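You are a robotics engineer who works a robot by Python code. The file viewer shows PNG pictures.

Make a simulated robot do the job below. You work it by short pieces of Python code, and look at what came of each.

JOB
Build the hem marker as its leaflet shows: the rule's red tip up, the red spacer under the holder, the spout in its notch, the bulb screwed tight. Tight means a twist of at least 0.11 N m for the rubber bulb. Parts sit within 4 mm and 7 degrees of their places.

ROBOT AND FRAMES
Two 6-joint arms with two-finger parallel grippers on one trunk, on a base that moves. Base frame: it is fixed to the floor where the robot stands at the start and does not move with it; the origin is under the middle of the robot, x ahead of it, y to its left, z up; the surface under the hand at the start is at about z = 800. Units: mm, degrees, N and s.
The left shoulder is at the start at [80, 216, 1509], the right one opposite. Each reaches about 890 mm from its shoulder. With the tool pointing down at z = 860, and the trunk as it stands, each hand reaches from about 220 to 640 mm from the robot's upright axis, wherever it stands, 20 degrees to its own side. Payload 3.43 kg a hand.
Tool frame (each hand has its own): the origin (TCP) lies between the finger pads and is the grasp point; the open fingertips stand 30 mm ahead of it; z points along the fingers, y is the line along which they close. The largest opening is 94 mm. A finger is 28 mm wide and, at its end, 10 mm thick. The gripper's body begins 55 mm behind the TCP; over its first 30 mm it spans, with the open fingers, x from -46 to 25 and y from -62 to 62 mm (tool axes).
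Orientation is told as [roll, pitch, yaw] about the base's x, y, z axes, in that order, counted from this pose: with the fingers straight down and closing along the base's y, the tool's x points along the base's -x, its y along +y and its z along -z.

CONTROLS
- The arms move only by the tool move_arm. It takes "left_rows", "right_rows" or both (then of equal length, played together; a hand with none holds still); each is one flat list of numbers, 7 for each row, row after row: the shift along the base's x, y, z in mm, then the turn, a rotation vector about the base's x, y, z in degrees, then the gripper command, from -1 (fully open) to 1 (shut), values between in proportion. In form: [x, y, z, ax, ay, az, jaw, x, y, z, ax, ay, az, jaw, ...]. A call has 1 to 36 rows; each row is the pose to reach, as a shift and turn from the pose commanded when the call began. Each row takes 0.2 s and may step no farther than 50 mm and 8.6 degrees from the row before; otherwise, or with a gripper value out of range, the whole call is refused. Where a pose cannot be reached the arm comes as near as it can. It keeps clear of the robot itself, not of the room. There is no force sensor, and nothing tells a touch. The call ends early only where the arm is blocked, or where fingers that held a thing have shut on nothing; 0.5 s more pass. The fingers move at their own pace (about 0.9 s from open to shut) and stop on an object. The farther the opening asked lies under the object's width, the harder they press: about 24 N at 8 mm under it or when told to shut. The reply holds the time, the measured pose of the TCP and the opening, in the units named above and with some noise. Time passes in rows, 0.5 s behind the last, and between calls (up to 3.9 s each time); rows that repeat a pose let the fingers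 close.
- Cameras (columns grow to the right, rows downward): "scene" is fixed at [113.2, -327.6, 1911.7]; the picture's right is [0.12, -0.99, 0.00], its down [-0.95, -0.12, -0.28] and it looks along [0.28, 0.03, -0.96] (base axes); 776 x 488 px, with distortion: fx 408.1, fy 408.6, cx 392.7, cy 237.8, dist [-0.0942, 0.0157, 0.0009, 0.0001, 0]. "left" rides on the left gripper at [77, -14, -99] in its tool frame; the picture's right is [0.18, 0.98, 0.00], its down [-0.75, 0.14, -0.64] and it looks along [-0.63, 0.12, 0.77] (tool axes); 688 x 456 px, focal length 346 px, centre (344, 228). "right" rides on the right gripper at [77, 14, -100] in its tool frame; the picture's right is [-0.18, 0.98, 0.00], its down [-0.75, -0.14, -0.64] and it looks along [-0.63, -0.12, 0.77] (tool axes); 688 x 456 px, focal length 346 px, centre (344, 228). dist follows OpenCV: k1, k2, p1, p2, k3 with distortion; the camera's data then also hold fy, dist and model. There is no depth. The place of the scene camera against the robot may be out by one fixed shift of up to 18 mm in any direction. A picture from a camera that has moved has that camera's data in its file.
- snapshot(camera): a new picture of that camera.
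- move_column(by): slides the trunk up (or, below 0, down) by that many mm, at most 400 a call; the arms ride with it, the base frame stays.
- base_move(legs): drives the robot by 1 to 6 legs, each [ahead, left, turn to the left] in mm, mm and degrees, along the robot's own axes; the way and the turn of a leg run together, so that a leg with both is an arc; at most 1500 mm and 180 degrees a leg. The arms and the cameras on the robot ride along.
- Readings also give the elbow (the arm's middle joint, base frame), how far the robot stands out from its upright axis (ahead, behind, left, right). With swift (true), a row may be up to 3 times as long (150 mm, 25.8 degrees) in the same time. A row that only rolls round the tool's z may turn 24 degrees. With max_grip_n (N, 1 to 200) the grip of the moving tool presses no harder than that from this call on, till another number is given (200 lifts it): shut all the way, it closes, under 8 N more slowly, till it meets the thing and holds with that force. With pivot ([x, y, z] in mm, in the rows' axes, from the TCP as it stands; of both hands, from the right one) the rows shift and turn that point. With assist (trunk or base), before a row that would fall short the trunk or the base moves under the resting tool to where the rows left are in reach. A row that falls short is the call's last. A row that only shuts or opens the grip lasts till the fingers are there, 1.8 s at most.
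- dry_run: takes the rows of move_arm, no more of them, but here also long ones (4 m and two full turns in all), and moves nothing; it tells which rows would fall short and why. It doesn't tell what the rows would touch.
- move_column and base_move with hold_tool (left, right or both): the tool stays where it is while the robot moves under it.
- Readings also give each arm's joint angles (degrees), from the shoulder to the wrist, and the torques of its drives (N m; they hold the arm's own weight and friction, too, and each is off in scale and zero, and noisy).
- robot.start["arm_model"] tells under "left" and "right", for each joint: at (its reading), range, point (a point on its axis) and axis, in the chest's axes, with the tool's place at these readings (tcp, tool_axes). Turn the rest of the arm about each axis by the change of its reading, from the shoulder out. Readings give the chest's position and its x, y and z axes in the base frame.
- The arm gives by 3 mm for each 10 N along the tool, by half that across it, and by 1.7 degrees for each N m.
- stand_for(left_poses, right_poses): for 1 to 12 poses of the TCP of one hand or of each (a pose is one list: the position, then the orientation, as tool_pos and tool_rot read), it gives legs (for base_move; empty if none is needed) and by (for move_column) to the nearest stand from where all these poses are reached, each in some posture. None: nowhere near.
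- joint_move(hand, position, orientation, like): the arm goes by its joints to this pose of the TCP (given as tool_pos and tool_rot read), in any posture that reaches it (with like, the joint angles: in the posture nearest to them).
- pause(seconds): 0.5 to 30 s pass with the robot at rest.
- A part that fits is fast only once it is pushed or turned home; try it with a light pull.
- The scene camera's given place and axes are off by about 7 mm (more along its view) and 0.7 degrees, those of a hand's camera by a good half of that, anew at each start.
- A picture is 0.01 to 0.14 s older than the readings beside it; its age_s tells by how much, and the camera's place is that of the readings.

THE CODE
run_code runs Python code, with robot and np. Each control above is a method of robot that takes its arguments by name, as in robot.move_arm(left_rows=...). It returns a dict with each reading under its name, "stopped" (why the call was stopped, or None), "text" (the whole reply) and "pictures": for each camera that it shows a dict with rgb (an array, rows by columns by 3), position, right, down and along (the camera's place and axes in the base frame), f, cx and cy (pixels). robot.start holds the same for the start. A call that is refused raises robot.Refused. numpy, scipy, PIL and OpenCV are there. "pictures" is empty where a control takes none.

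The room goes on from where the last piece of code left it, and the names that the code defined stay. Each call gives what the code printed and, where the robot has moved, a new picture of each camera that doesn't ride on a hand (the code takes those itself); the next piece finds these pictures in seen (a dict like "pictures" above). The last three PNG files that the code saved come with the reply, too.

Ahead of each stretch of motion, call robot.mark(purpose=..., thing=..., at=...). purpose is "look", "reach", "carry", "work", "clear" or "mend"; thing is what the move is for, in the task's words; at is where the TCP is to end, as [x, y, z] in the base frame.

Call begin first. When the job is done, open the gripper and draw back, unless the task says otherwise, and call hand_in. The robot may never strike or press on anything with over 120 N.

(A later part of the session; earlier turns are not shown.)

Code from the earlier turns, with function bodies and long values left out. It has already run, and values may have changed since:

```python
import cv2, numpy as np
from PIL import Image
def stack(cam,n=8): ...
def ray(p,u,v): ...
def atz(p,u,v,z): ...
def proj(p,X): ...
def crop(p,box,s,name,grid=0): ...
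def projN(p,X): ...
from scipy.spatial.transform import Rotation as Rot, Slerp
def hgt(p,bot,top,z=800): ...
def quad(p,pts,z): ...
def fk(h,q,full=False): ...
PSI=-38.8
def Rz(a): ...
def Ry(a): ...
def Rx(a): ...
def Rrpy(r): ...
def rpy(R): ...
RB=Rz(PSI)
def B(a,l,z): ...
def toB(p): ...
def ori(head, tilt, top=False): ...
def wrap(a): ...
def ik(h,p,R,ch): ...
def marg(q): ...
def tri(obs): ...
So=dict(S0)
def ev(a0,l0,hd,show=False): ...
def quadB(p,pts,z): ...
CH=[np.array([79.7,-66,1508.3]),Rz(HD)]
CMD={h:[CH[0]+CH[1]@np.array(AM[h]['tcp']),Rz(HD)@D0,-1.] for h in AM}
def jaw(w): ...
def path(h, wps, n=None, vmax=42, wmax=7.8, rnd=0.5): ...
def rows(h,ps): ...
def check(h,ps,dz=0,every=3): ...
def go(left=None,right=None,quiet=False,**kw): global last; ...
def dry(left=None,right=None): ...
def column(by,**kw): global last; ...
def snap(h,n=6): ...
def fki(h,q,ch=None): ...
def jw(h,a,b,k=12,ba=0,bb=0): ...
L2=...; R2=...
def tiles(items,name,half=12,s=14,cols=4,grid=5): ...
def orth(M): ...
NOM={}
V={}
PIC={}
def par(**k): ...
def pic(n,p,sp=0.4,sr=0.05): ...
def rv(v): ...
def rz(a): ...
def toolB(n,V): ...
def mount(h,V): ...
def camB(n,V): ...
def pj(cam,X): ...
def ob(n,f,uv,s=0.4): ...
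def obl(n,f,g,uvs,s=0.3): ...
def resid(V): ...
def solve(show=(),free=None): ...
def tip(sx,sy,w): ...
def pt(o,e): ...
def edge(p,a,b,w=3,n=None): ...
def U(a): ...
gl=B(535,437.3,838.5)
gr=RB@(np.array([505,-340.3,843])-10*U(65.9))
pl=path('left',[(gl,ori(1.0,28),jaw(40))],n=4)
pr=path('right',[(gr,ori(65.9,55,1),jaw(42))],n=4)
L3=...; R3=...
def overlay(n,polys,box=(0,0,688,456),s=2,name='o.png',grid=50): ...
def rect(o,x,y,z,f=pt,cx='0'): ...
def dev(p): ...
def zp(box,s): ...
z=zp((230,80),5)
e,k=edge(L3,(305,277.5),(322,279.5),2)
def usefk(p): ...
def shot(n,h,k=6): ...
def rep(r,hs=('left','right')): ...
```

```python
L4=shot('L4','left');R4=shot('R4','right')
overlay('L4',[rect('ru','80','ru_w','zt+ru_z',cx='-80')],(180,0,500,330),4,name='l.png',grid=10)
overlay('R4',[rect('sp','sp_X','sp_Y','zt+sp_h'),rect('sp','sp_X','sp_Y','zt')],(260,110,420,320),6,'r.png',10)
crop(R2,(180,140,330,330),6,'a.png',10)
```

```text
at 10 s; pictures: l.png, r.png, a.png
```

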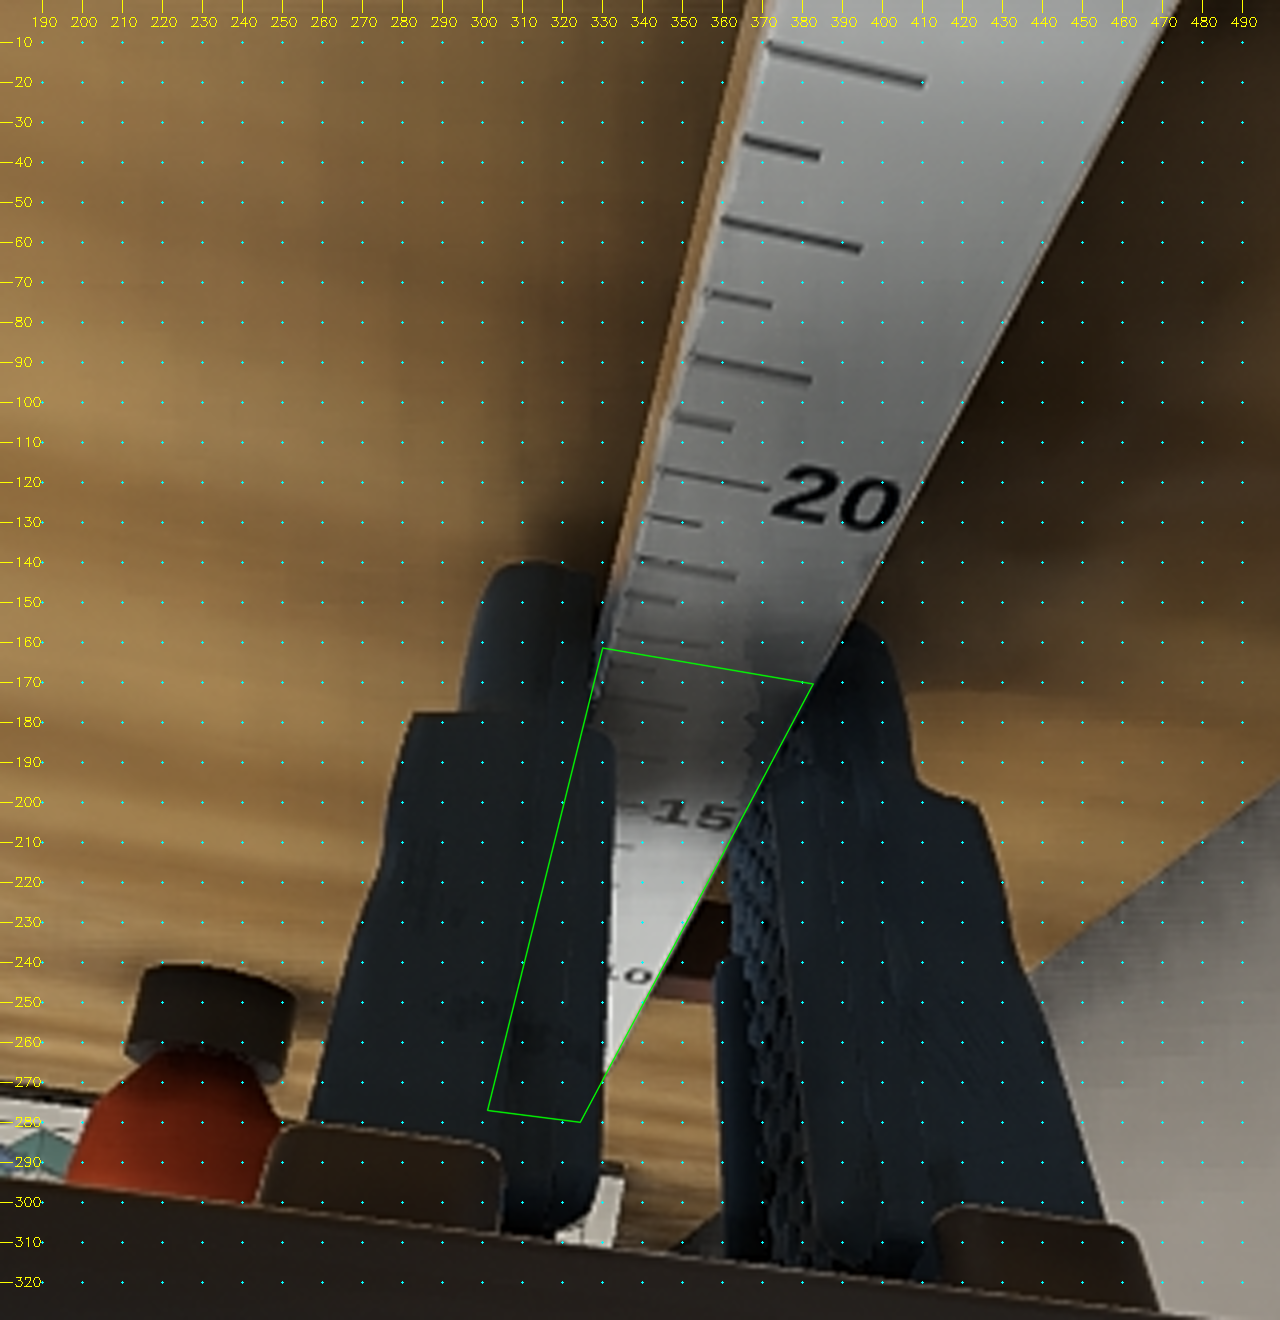

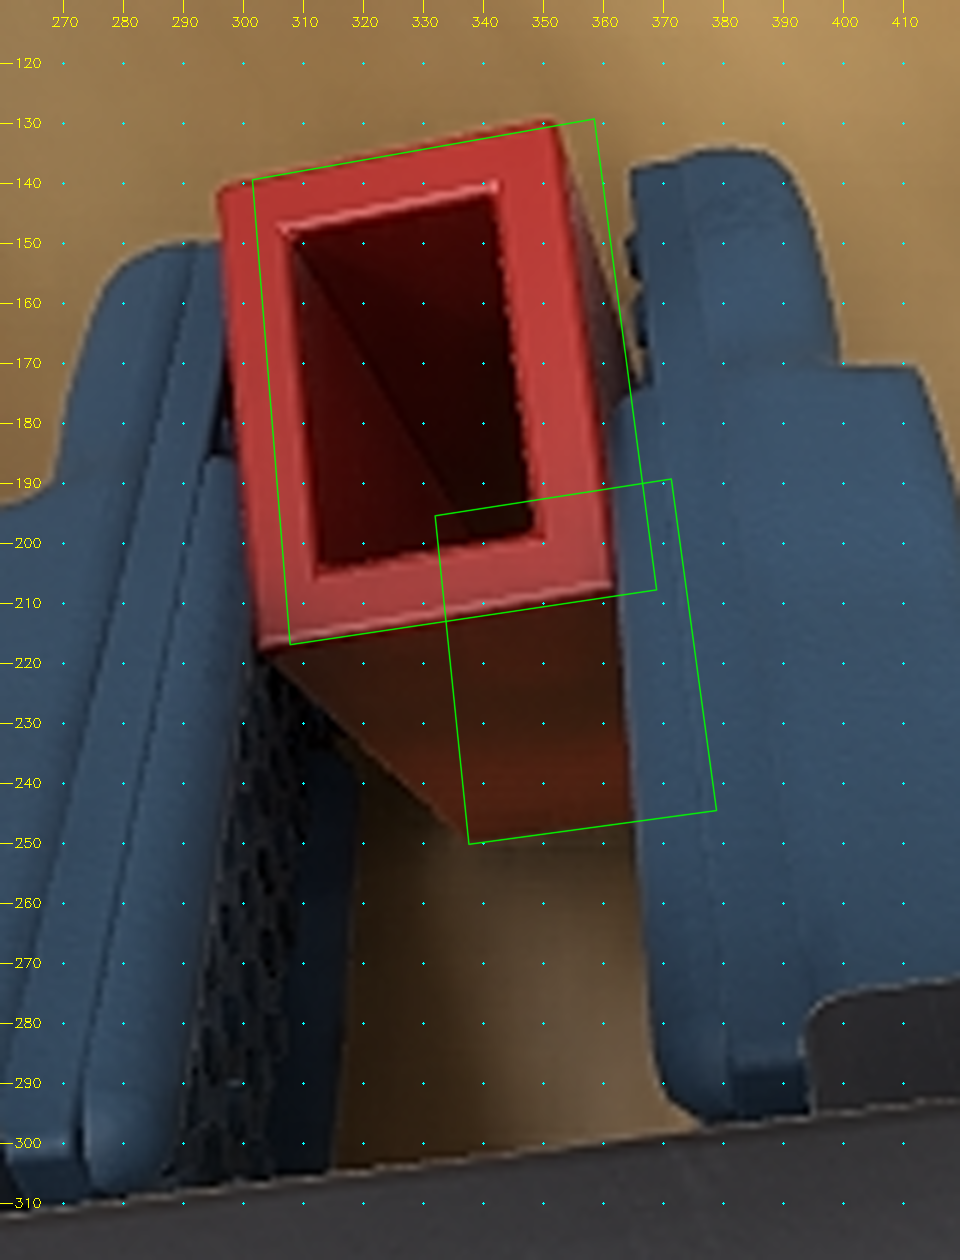

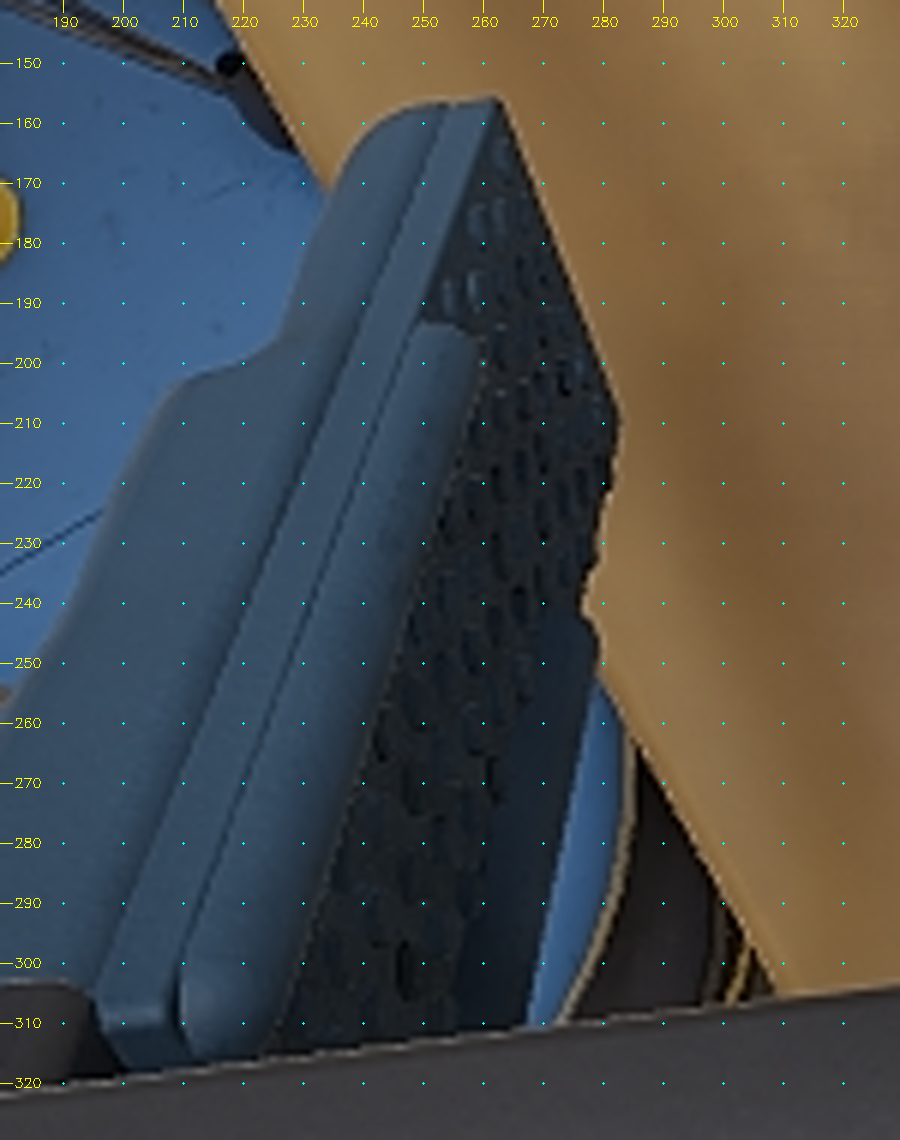

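```python
t,Rt=toolB('L4',V)
rule_end_T=Rt.T@(pt('ru','0,0,zt+ru_z-ru_t')(V)-t); rule_up_T=Rt.T@(-U(V['ru_y'])); print(rule_end_T,rule_up_T*100)
Rf=ori(1.2,62,1); print('up',toB(Rf@rule_up_T)*100)
pf=B(535.5,254.3,876)-Rf@rule_end_T; print(toB(pf))
a=[B(530,430,900),ori(1,28),1.]
print(ik('left',a[0],a[1],CH),ik('left',pf,Rf,CH))
b=[pf+[0,0,25],Rf,1.]
pl=path('left',[(CMD['left'][0]+[0,0,20],None,None),a]+jw('left',a,b)+[(pf,Rf,1.)]);check('left',pl)
for p,R,j in pl[::2]: print(toB(p+R@rule_end_T).round(),toB(p+R@(rule_end_T+278*rule_up_T)).round())
pr=path('right',[(CMD['right'][0]+[0,0,25],None,None),(B(470,-250,915),None,None),(B(470,-120,920),None,None),(B(503,133,915),ori(75,65,1),None)],n=len(pl));check('right',pr)
dry(pl,pr)
```

```text
[-119.3   -0.6   84.4] [ 88.3  -0.  -46.8]
up [  0.1   0.  100. ]
[ 517.   253.3 1021. ]
[array([ 42.2,  -4.6,   0. , 100.6,  18.3, -74.7, -41.7]), array([  42.2,   -4.6,    0. ,  100.6, -161.7,   74.7,  138.3])] [array([ 14.9, -33. ,   0. , 128.4,  19.5, -35.5, 157.9]), array([  14.9,  -33. ,    0. ,  128.4, -160.5,   35.5,  -22.1])]
0 [534. 436. 859.] [ 43.  -3.   0.  92.  19. -68. -45.] m47 el [ 201.  225. 1085.] wr [ 438.  435. 1040.]
3 [534. 414. 906.] [ 40.  -7.   0. 103.  18. -72. -24.] m43 el [ 181.  208. 1084.] wr [ 430.  409. 1083.]
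6 [539. 390. 918.] [ 36. -11.   0. 108.  18. -67.   2.] m39 el [ 162.  195. 1085.] wr [ 423.  380. 1087.]
9 [541. 366. 932.] [ 33. -14.   0. 112.  18. -63.  27.] m35 el [ 142.  184. 1088.] wr [ 413.  353. 1092.]
12 [541. 343. 949.] [ 30. -18.   0. 116.  18. -58.  53.] m31 el [ 121.  177. 1092.] wr [ 402.  329. 1099.]
15 [538. 320. 968.] [ 26. -21.   0. 120.  18. -54.  78.] m27 el [  99.  171. 1098.] wr [ 388.  307. 1107.]
18 [534. 298. 990.] [ 23. -25.   0. 124.  18. -50. 103.] m23 el [  76.  169. 1104.] wr [ 373.  287. 1116.]
21 [ 528.  278. 1013.] [ 19. -28.   0. 128.  18. -45. 128.] m19 el [  54.  169. 1112.] wr [ 358.  269. 1127.]
24 [ 520.  259. 1038.] [ 16. -32.   0. 132.  18. -41. 153.] m15 el [  33.  171. 1121.] wr [ 341.  254. 1139.]
26 [ 517.  253. 1021.] [ 15. -33.   0. 128.  20. -36. 158.] m14 el [  26.  173. 1124.] wr [ 336.  250. 1117.]
[679. 438. 841.] [401. 433. 840.]
[676. 440. 887.] [401. 402. 882.]
[673. 456. 897.] [415. 353. 887.]
[662. 468. 904.] [434. 308. 897.]
[645. 474. 908.] [457. 269. 914.]
[624. 474. 907.] [482. 237. 938.]
[603. 466. 903.] [506. 214. 968.]
[582. 451. 896.] [ 526.  200. 1002.]
[564. 427. 889.] [ 542.  195. 1039.]
[550. 397. 883.] [ 552.  198. 1077.]
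[541. 360. 880.] [ 555.  208. 1113.]
[536. 318. 883.] [ 551.  225. 1145.]
[535. 274. 894.] [ 542.  245. 1170.]
[535. 254. 876.] [ 536.  254. 1154.]
0 [ 501. -349.  853.] [ 47.   8.   0.  66.  49. -99.  63.] m16 el [ 236. -283. 1094.] wr [ 432. -503.  971.]
3 [ 489. -310.  887.] [  44.   -0.    0.   82.   51. -102.   71.] m13 el [ 203. -243. 1086.] wr [ 420. -463. 1004.]
6 [ 473. -257.  911.] [  39.   -9.    0.   95.   53. -101.   78.] m14 el [ 165. -206. 1085.] wr [ 404. -410. 1028.]
9 [ 470. -198.  917.] [ 30. -15.   0. 102.  55. -94.  84.] m21 el [ 131. -190. 1089.] wr [ 402. -351. 1035.]
12 [ 470. -137.  919.] [ 17. -19.   0. 105.  55. -83.  91.] m32 el [ 102. -194. 1093.] wr [ 402. -290. 1037.]
15 [476. -77. 919.] [  3. -19.   0. 104.  56. -72.  97.] m43 el [  97. -213. 1094.] wr [ 410. -235. 1032.]
18 [483. -17. 918.] [-10. -16.   0. 101.  58. -63. 101.] m46 el [ 114. -228. 1090.] wr [ 423. -182. 1023.]
21 [491.  43. 917.] [-21. -12.   0.  96.  59. -54. 104.] m46 el [ 142. -232. 1086.] wr [ 435. -128. 1015.]
24 [499. 103. 916.] [-29.  -7.   0.  89.  61. -47. 105.] m39 el [ 175. -221. 1084.] wr [ 448.  -74. 1006.]
26 [503. 133. 915.] [-33.  -3.   0.  85.  63. -44. 104.] m36 el [ 193. -210. 1085.] wr [ 455.  -46. 1002.]
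left hand would fall short: row 15, 16, 17, 18, 19, 20, 21, 22, 23, 24, 25, 26, 27 (row 15: the arm would meet the robot's body; short by 7.0 mm and 6.0 degrees; another posture of the arm reaches the last pose; with assist the robot looks for a place from which the rows are in reach)
at 10 s; pictures: scene
```

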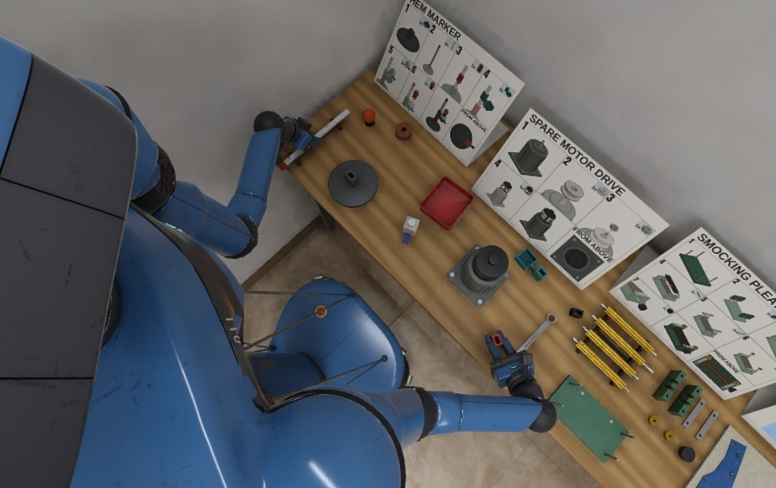

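```python
def simdry(h,wps,dz,show=False):
    # test waypoints as if trunk were dz higher
    w=[[p-np.array([0,0,dz]),R,j] for p,R,j in wps]
    if show: check(h,w,0,1)
    return dry(**{h:w})
CHs=CH[0].copy();CH[0]=CH[0]+[0,0,60]
a=[CMD['left'][0]+[0,0,60],CMD['left'][1],1.]
W=jw('left',a,b,8)+[[pf,Rf,1.],[pf-[0,0,70],Rf,1.]]
CH[0]=CHs
simdry('left',W,60,True)
for name,ex in dict(back=[[B(497,253,962),Rf,0],[B(477,253,972),Rf,0],[B(450,253,985),Rf,0]],up=[[B(510,253,1000),Rf,0],[B(505,253,1060),Rf,0],[B(500,253,1130),Rf,0]],
   yaw=[[B(497,252,962),ori(5,62,1),0],[B(477,250,972),ori(10,62,1),0],[B(450,245,985),ori(13,62,1),0],[B(420,240,1090),ori(13,85,1),0]]).items():
    print(name);check('left',[[p-np.array([0,0,60]),R,j] for p,R,j in ex],0,1);simdry('left',W+ex,60)
```

```text
0 [541. 412. 848.] [ 39.  -6.   0.  91.  20. -60. -21.] m52 el [ 187.  212. 1084.] wr [ 433.  406. 1022.]
1 [545. 387. 860.] [ 36. -10.   0.  96.  21. -56.   4.] m48 el [ 167.  199. 1085.] wr [ 425.  377. 1026.]
2 [546. 363. 874.] [ 32. -14.   0. 100.  21. -51.  29.] m43 el [ 145.  187. 1087.] wr [ 415.  350. 1031.]
3 [544. 339. 892.] [ 29. -17.   0. 104.  21. -47.  54.] m39 el [ 123.  179. 1092.] wr [ 402.  326. 1038.]
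4 [541. 315. 912.] [ 25. -21.   0. 109.  22. -43.  79.] m35 el [  99.  173. 1097.] wr [ 387.  303. 1047.]
5 [535. 293. 934.] [ 22. -25.   0. 113.  22. -38. 104.] m30 el [  76.  170. 1104.] wr [ 371.  283. 1057.]
6 [527. 273. 959.] [ 18. -29.   0. 117.  23. -34. 129.] m26 el [  52.  170. 1113.] wr [ 354.  265. 1069.]
7 [517. 253. 986.] [ 15. -33.   0. 122.  23. -30. 154.] m18 el [  28.  173. 1123.] wr [ 336.  250. 1082.]
8 [517. 253. 961.] [ 15. -32.   0. 117.  26. -26. 150.] m18 el [  32.  174. 1121.] wr [ 336.  250. 1057.]
9 [517. 253. 891.] [ 15. -29.   0. 102.  43. -16. 132.] m8 el [  51.  179. 1112.] wr [336. 249. 987.]
left hand would fall short: row 5, 6, 7, 8, 9, 10 (row 5: the arm would meet the robot's body; short by 4.0 mm and 3.0 degrees; another posture of the arm reaches the last pose; with assist the robot looks for a place from which the rows are in reach)
back
0 [497. 253. 902.] [ 17. -32.   0. 106.  46. -18. 128.] m10 el [  32.  169. 1122.] wr [316. 249. 998.]
1 [477. 253. 912.] [ 20. -35.   0. 109.  50. -20. 123.] m12 el [  17.  155. 1132.] wr [ 296.  249. 1008.]
2 [450. 253. 925.] [ 25. -40.   0. 113.  57. -24. 114.] m16 el [   1.  130. 1147.] wr [ 269.  249. 1021.]
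left hand would fall short: row 5, 6, 7, 8, 9, 10, 11, 12, 13 (row 5: the arm would meet the robot's body; short by 4.0 mm and 3.0 degrees; no clear posture reaches the last pose from here; it does with the base 100.0 mm ahead and 0.0 to the left; it does with the tool turned by [6.0, -4.0, 13.0] degrees about the base axes; with assist the robot looks for a place from which the rows are in reach)
up
0 [510. 253. 940.] [ 15. -32.   0. 113.  31. -23. 144.] m15 el [  31.  172. 1122.] wr [ 329.  249. 1036.]
1 [ 505.  253. 1000.] [ 16. -35.   0. 125.  24. -32. 153.] m19 el [  17.  167. 1130.] wr [ 324.  249. 1096.]
2 [ 500.  253. 1070.] [ 17. -36.   0. 138.  19. -43. 159.] m9 el [  13.  164. 1132.] wr [ 319.  249. 1166.]
left hand would fall short: row 5, 6, 7, 8, 9, 10, 11, 12, 13 (row 5: the arm would meet the robot's body; short by 4.0 mm and 3.0 degrees; no clear posture reaches the last pose from here; it does with the base 71.0 mm ahead and 71.0 to the left; it does with the tool turned by [6.0, -4.0, 13.0] degrees about the base axes; with assist the robot looks for a place from which the rows are in reach)
yaw
0 [497. 252. 902.] [ 11. -32.   0. 106.  22. -13. 156.] m5 el [  27.  184. 1123.] wr [317. 236. 998.]
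1 [477. 250. 912.] [   4.  -36.    0.  110.  -28.  -13. -149.] m5 el [   5.  203. 1133.] wr [ 299.  219. 1008.]
2 [450. 245. 925.] [  -5.  -40.    0.  114.  -54.  -20. -119.] m12 el [ -18.  233. 1148.] wr [ 274.  204. 1021.]
3 [ 420.  240. 1030.] [ -28.  -49.    0.  121. -103.  -43.  -68.] m17 el [ -32.  334. 1184.] wr [ 221.  194. 1048.]
left hand would fall short: row 5, 6, 7, 8, 9, 10, 11 (row 5: the arm would meet the robot's body; short by 4.0 mm and 3.0 degrees; another posture of the arm reaches the last pose; with assist the robot looks for a place from which the rows are in reach)
at 10 s; pictures: scene
```

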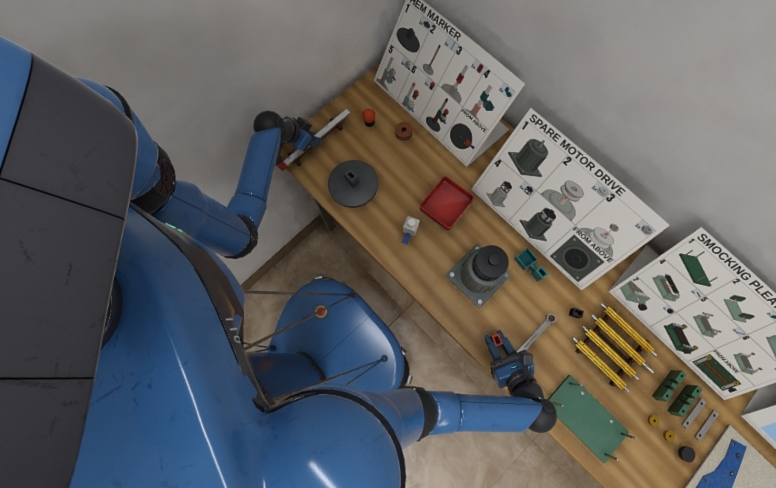

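```python
def marg2(h,p,R,ch):
    q=ik(h,p,R,ch)
    if not q: return -99
    q=q[0];r_=364.3*np.sin(np.radians(q[1]+5.83));ex=79.8+r_*np.cos(np.radians(q[0]));ey=215.7+r_*np.sin(np.radians(q[0]))
    return min(marg(q),(np.hypot(max(ex-50,0),max(ey,0))-178)*.7)
G={'rule':[('left',B(517,253,1046),Rf),('left',B(517,253,952),Rf),('left',B(470,253,980),Rf),('right',B(503,133,915),ori(75,65,1))],
 'sp':[('right',B(536,244,1145),ori(91,55,1)),('right',B(536,244,900),ori(91,55,1)),('right',B(537,200,930),ori(91,55,1))],
 'hoP':[('right',B(720,-316,834),ori(82,55,1)),('right',B(715,-350,880),ori(82,55,1))],
 'hoS':[('right',B(536,244,1135),ori(91,55,1)),('right',B(536,244,945),ori(91,55,1))],
 'boP':[('left',B(557,32,855),ori(27,15))],
 'boS':[('left',B(535,312,1005),ori(-89,15))],
 'bu':[('left',B(712,372,860),ori(0,0))],
 'scL':[('left',B(535,308,1050),ori(91,0))]}
def ev(a0,l0,hd,show=False):
    res={}
    for k,v in G.items():
        res[k]=np.array([min(marg2(h,p,R,(B(a0,l0,1508.3+dz),Rz(PSI+hd))) for h,p,R in v) for dz in (0,-60,-120,-180,-240,-300)])
        if show: print('  ',k,res[k])
    return res
for st in [(100,-40,15),(100,-60,15),(110,-50,20),(120,-60,20),(100,-30,10),(80,-40,15),(120,-50,15)]:
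    print(st);ev(*st,True)
```

```text
(100, -40, 15)
   rule [12.6 11.9  7.5  3.8 -2.1 -8.3]
   sp [16.9 19.9 18.5 17.9 11.5  5.5]
   hoP [-99.  -99.  -99.    6.3  -0.3  -5.5]
   hoS [19.9 18.6 18.4 18.8 12.5  6.5]
   boP [ 4.9  4.5  4.6  4.5  5.1 -4.2]
   boS [  7.   -2.8 -12.2 -21.2 -29.4 -36.7]
   bu [-99.  -99.  -99.    3.7  17.5   8. ]
   scL [  2.2  -7.9 -17.6 -26.9 -35.6 -43.3]
(100, -60, 15)
   rule [10.9  9.5  9.4  5.2 -1.1 -7.2]
   sp [11.  19.7 17.6 17.6 13.1  7.6]
   hoP [-99.  -99.   -3.6   6.8   0.4  -4.7]
   hoS [19.  17.9 17.5 18.7 13.9  8.5]
   boP [ 8.2  7.9  7.9  7.9  5.4 -4.3]
   boS [  7.   -2.8 -12.2 -21.  -29.2 -36.4]
   bu [-99.  -99.  -99.   -2.3  14.8   9.4]
   scL [  2.5  -7.4 -17.1 -26.3 -34.9 -42.4]
(110, -50, 20)
   rule [13.8 13.5  8.8  4.9 -0.1 -6.5]
   sp [21.6 20.9 20.  15.6 10.2  3.8]
   hoP [-99.  -99.    5.9   3.1  -3.1  -8.1]
   hoS [21.3 20.1 20.1 16.5 11.2  4.8]
   boP [-0.3 -0.4 -0.2 -0.4 -0.2 -3.5]
   boS [  7.7  -2.1 -11.4 -20.2 -28.3 -35.5]
   bu [-99.  -99.  -99.  -13.7  11.1  10.9]
   scL [  2.9  -7.  -16.5 -25.7 -34.1 -41.6]
(120, -60, 20)
   rule [15.8 17.5 12.1  5.1 -1.1 -7.2]
   sp [19.1 18.5 17.9 14.7  9.7  4.3]
   hoP [-99.  -99.   10.    2.3  -3.7  -8.6]
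   hoS [18.8 17.9 17.9 15.6 10.5  5.3]
   boP [ 0.6  1.3  1.6  1.   0.6 -4.3]
   boS [  7.   -2.8 -12.2 -21.  -29.2 -36.5]
   bu [-99.  -99.  -99.   -2.   15.    9.4]
   scL [  2.5  -7.5 -17.1 -26.4 -34.9 -42.5]
(100, -30, 10)
   rule [  9.1   7.6   7.3   1.3  -5.4 -11.3]
   sp [11.7 16.5 14.8 14.8 12.3  6.6]
   hoP [-99.  -99.  -99.    8.6   1.6  -3.8]
   hoS [16.  15.  14.7 15.7 13.3  7.5]
   boP [ 8.5  8.6  8.7  8.5  4.2 -5.6]
   boS [  5.7  -4.2 -13.8 -23.  -31.5 -39. ]
   bu [-99.  -99.   -4.1  17.2  12.9   3.9]
   scL [  1.   -9.3 -19.3 -29.1 -38.1 -46.2]
(80, -40, 15)
   rule [12.4  9.9  6.   2.7 -0.3 -5.5]
   sp [11.  25.3 23.2 18.8 12.3  6.7]
   hoP [-99.  -99.  -99.    9.    2.   -3.5]
   hoS [24.9 23.5 23.  20.  13.4  7.6]
   boP [ 9.   6.7  6.4  6.8  6.9 -2.5]
   boS [  8.5  -1.3 -10.5 -19.3 -27.3 -34.4]
   bu [-99.  -99.  -99.  -99.    6.3  12.7]
   scL [  3.4  -6.4 -15.9 -24.9 -33.2 -40.6]
(120, -50, 15)
   rule [  8.5   7.    6.7   2.   -4.6 -10.4]
   sp [15.3 14.9 14.2 14.2 11.1  5.4]
   hoP [-99.  -99.    6.5   4.1  -2.   -7. ]
   hoS [15.  14.2 14.2 14.8 11.9  6.4]
   boP [ 4.8  5.9  6.1  5.3  4.1 -5.8]
   boS [  5.6  -4.3 -13.8 -22.9 -31.4 -38.8]
   bu [-99.  -99.  -15.7  14.5  13.9   4.8]
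   scL [  1.2  -9.  -19.  -28.6 -37.6 -45.5]
at 10 s; pictures: none, as the robot has not moved
```

```python
CHn=[B(102,-60,CH[0][2]),Rz(PSI+14)]
def back(p,R):
    M=CH[1]@CHn[1].T;return [CH[0]+M@(p-CHn[0]),M@R,1.]
a=[B(540,425,900),ori(1,28),1.]
b=back(pf+[0,0,25],Rf)
qa=ik('left',a[0],a[1],CH)[0];qb=ik('left',b[0],b[1],CH)[0];print(qa,qb)
W=[]
for t_ in np.linspace(0,1,13)[1:]:
    q=qa+(qb-qa)*t_;q[1]=qa[1]+(qb[1]-qa[1])*t_**1.3;W.append(list(fki('left',q))+[1.])
pl=path('left',[(CMD['left'][0]+[0,0,25],None,None),a]+W);check('left',pl)
for p,R,j in pl[::2]: print(toB(p+R@rule_end_T).round(),toB(p+R@(rule_end_T+278*rule_up_T)).round())
pr=path('right',[(CMD['right'][0]+[0,0,30],None,None),(B(470,-250,915),None,None),(B(470,-120,925),None,None),back(B(503,130,922),ori(75,65,1))],n=len(pl));check('right',pr)
dry(pl,pr)
```

```text
[ 40.4  -3.9   0.   99.9  17.6 -74.1 -39.9] [  7.2 -20.5   0.  125.5  24.3 -47.1 153.2]
0 [536. 436. 859.] [ 42.  -3.   0.  91.  19. -68. -44.] m47 el [ 202.  225. 1085.] wr [ 439.  434. 1040.]
3 [558. 410. 915.] [ 37.  -5.   0. 102.  18. -72. -22.] m43 el [ 193.  217. 1084.] wr [ 451.  407. 1090.]
6 [578. 381. 936.] [ 33.  -6.   0. 106.  19. -68.   5.] m41 el [ 184.  211. 1084.] wr [ 456.  379. 1100.]
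9 [592. 349. 955.] [ 28.  -8.   0. 109.  20. -64.  31.] m38 el [ 173.  205. 1085.] wr [ 456.  351. 1108.]
12 [600. 316. 974.] [ 24. -11.   0. 113.  21. -61.  57.] m34 el [ 159.  201. 1085.] wr [ 452.  324. 1116.]
15 [602. 282. 993.] [ 19. -13.   0. 116.  22. -57.  83.] m31 el [ 144.  198. 1087.] wr [ 445.  298. 1123.]
18 [ 600.  250. 1011.] [ 15. -16.   0. 119.  23. -54. 108.] m28 el [ 127.  198. 1089.] wr [ 435.  274. 1130.]
21 [ 594.  218. 1030.] [ 11. -18.   0. 123.  24. -50. 133.] m24 el [ 110.  199. 1093.] wr [ 422.  253. 1137.]
24 [ 586.  193. 1046.] [  7. -21.   0. 125.  24. -47. 153.] m19 el [  95.  203. 1096.] wr [ 410.  237. 1142.]
[681. 438. 841.] [403. 433. 840.]
[694. 435. 893.] [418. 398. 885.]
[703. 448. 913.] [444. 349. 896.]
[704. 455. 925.] [472. 301. 913.]
[697. 455. 930.] [502. 258. 936.]
[686. 448. 928.] [530. 221. 965.]
[673. 431. 921.] [ 555.  192. 1000.]
[659. 406. 912.] [ 576.  172. 1038.]
[645. 372. 902.] [ 592.  162. 1076.]
[633. 330. 894.] [ 602.  160. 1111.]
[621. 282. 890.] [ 607.  166. 1142.]
[611. 230. 893.] [ 607.  178. 1166.]
[604. 189. 901.] [ 604.  189. 1179.]
0 [ 501. -349.  853.] [ 47.   8.   0.  66.  49. -99.  63.] m16 el [ 236. -283. 1094.] wr [ 432. -503.  971.]
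3 [ 490. -314.  888.] [  45.    0.    0.   82.   51. -103.   71.] m12 el [ 205. -245. 1086.] wr [ 421. -467. 1006.]
6 [ 474. -260.  910.] [  40.   -8.    0.   95.   53. -101.   77.] m14 el [ 167. -208. 1085.] wr [ 405. -413. 1028.]
9 [ 470. -201.  919.] [ 30. -14.   0. 102.  55. -94.  84.] m21 el [ 133. -190. 1088.] wr [ 402. -355. 1036.]
12 [ 470. -141.  923.] [ 18. -19.   0. 106.  55. -84.  91.] m31 el [ 103. -192. 1093.] wr [ 401. -294. 1041.]
15 [483. -83. 924.] [  4. -19.   0. 105.  56. -71.  98.] m42 el [  97. -211. 1094.] wr [ 410. -238. 1037.]
18 [503. -26. 924.] [ -9. -16.   0. 102.  57. -58. 105.] m45 el [ 113. -228. 1090.] wr [ 423. -184. 1027.]
21 [523.  30. 923.] [-20. -12.   0.  96.  57. -45. 110.] m37 el [ 141. -232. 1086.] wr [ 436. -129. 1017.]
24 [540.  78. 922.] [-28.  -7.   0.  90.  57. -36. 114.] m28 el [ 170. -223. 1084.] wr [ 447.  -83. 1009.]
every row is in reach
at 10 s; pictures: scene
```

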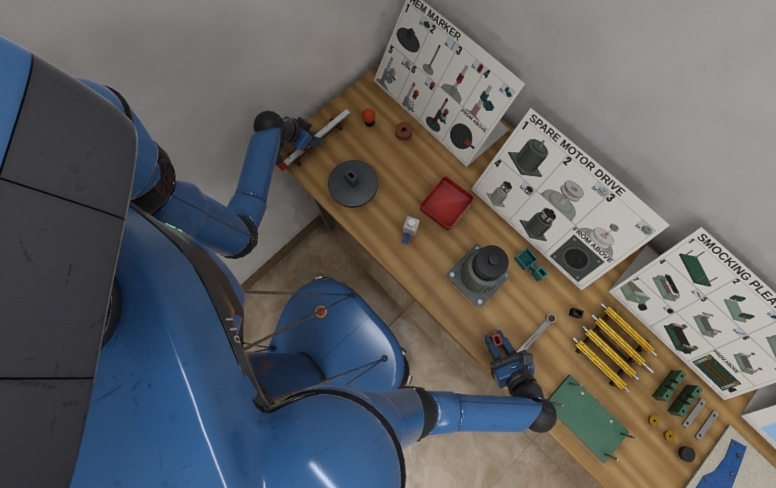

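```python
robot.mark(purpose='carry',thing='rule',at=(pf+[0,0,25]).round().tolist())
r=go(pl,pr)
L5=shot('L5','left');R5=shot('R5','right')
if not r['stopped'] and r['left_gripper_width']>14 and r['right_gripper_width']>15:
    r=robot.base_move(legs=[[-8,-58,15.05]]);last=r;print(r['text'])
    rel={h:(CH[1].T@(CMD[h][0]-CH[0]),CH[1].T@CMD[h][1]) for h in CMD}
    I=(np.zeros(3),np.eye(3));F={h:fki(h,np.array(r[h+'_joint angles']),I) for h in CMD}
    hs=[r['robot x, y, heading'][2],np.degrees(np.arctan2(r['chest axes'][0][1],r['chest axes'][0][0]))]+[Rot.from_matrix(Rrpy(r[h+'_tool_rot'])@F[h][1].T).as_euler('xyz',degrees=True)[2] for h in CMD]
    HD=np.mean(hs);cs=[np.array(r['chest position'])]+[np.array(r[h+'_tool_pos'])-Rz(HD)@F[h][0] for h in CMD]
    for h in CMD:
        cs.append(robot.snapshot(camera=h)['pictures'][h]['position']-Rz(HD)@(F[h][0]+F[h][1]@NOM[h][0]))
    print(hs,cs)
    c=np.mean(cs,0);c[2]=CH[0][2];CH[0]=c;CH[1]=Rz(HD)
    for h in CMD: CMD[h][0]=CH[0]+CH[1]@rel[h][0];CMD[h][1]=CH[1]@rel[h][1]
    rep(r)
    L6=shot('L6','left');R6=shot('R6','right')
    overlay('L6',[rect('so','so_X','so_Y','zt+so_z')],name='l.png');overlay('R6',[rect('so','so_X','so_Y','zt+so_z')],name='r.png')
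crop(L5,(0,0,688,456),2,'a.png',50);
```

```text
left cmd [ 585.6  193.3 1046. ] fkerr [  7.  149.4 -88.7] [ 88.8   1.  -59.9] merr [  5.9 150.1 -88.4] w 17.7 q [27.4, -9.0, 0.0, 110.0, 20.2, -63.6, 36.2] tq [0.78, 7.91, 0.39, 6.56, 0.7, 0.74, -0.04]
right cmd [540.1  77.9 922. ] fkerr [ -68.7 -268.8   -1.3] [-9.   4.7  6.1] merr [ -69.9 -269.6   -0.8] w 0.0 q [28.2, -15.1, 0.0, 102.7, 54.6, -93.0, 85.0] tq [0.54, 2.49, 0.27, 6.08, 1.08, -0.12, -0.08]
t 12.0 stopped stopped in row 11 (right hand): the held thing left the tool; the commanded pose is now the measured one trunk [-780.0, 60.0]
t: 12.0
left_tool_pos: [676.1, -103.0, 957.6]
left_tool_rot: [-39.8, -15.7, 32.2]
left_gripper_width: 17.7
left_joint angles: [27.4, -9.0, 0.0, 110.0, 20.2, -63.6, 36.2]
left_joint torques: [0.78, 7.91, 0.39, 6.56, 0.7, 0.74, -0.04]
left_elbow: [257.7, 53.2, 1083.5]
right_tool_pos: [246.3, -444.0, 921.2]
right_tool_rot: [-0.2, 54.9, -152.9]
right_gripper_width: 0.0
right_joint angles: [28.2, -15.1, 0.0, 102.7, 54.6, -93.0, 85.0]
right_joint torques: [0.54, 2.49, 0.27, 6.08, 1.08, -0.12, -0.08]
right_elbow: [-19.8, -226.7, 1090.8]
left joints allow a turn about the tool's z of: [200.0, -130.0]
right joints allow a turn about the tool's z of: [80.0, -250.0]
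trunk travel left (down, up): [-780.0, 60.0]
robot x, y, heading: [80.2, -63.4, -39.9]
stands out: [520.0, 397.0, 406.0, 401.0]
chest position: [79.4, -64.3, 1447.7]
chest axes: [[0.7675, -0.6411, 0.0], [0.6411, 0.7675, -0.0003], [0.0002, 0.0002, 1.0]]
stopped in row 11 (right hand): the held thing left the tool; the commanded pose is now the measured one
at 12 s; pictures: scene, a.png
```

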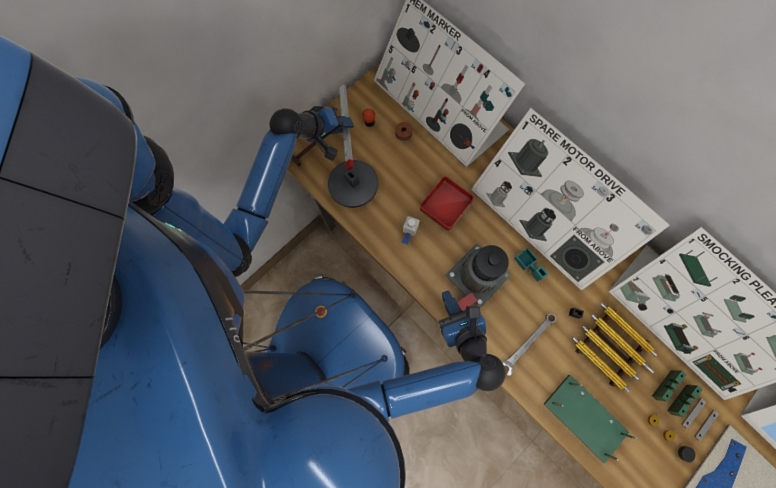

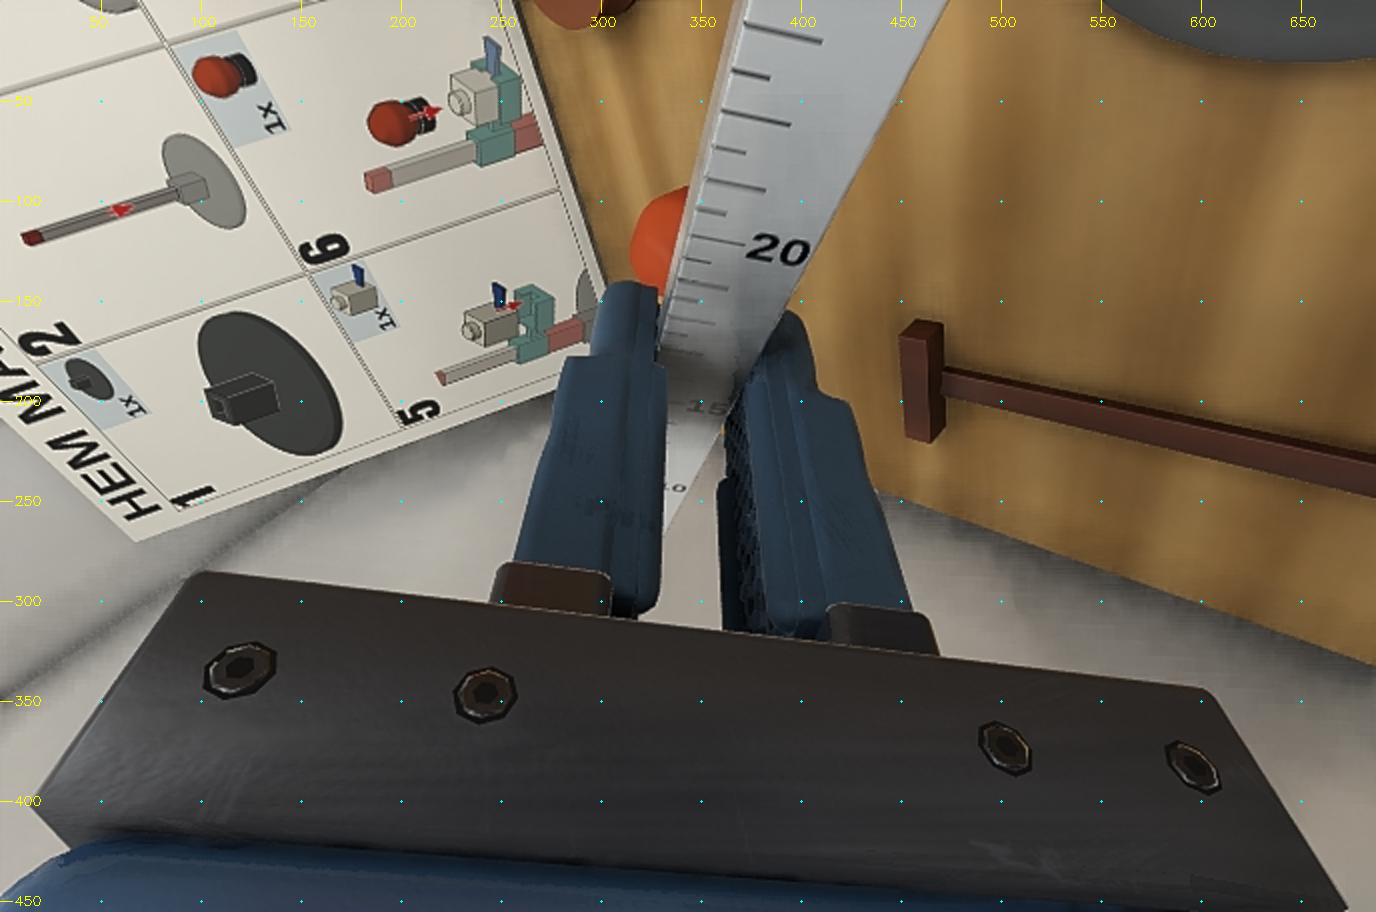

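```python
def resync(hs=('left','right')):
    for h in hs:
        ch=(np.array([CH[0][0],CH[0][1],1508.3-last['trunk travel left (down, up)'][1]]),CH[1]);f=fki(h,np.array(last[h+'_joint angles']),ch);CMD[h][0],CMD[h][1]=f
resync()
S2=stack('scene',10);R5=shot('R5','right')
crop(S2,(430,260,530,350),12,'a.png',5)
crop(R5,(0,0,688,456),2,'r.png',50)
a=crop(L5,(0,0,310,230),4,'b.png');Image.fromarray(a).rotate(-105,Image.BICUBIC,expand=True).save('b.png')
print(toB(atz(So,467,301,815)))
```

```text
[ 524.1 -223.4  815. ]
at 12 s; pictures: a.png, r.png, b.png
```

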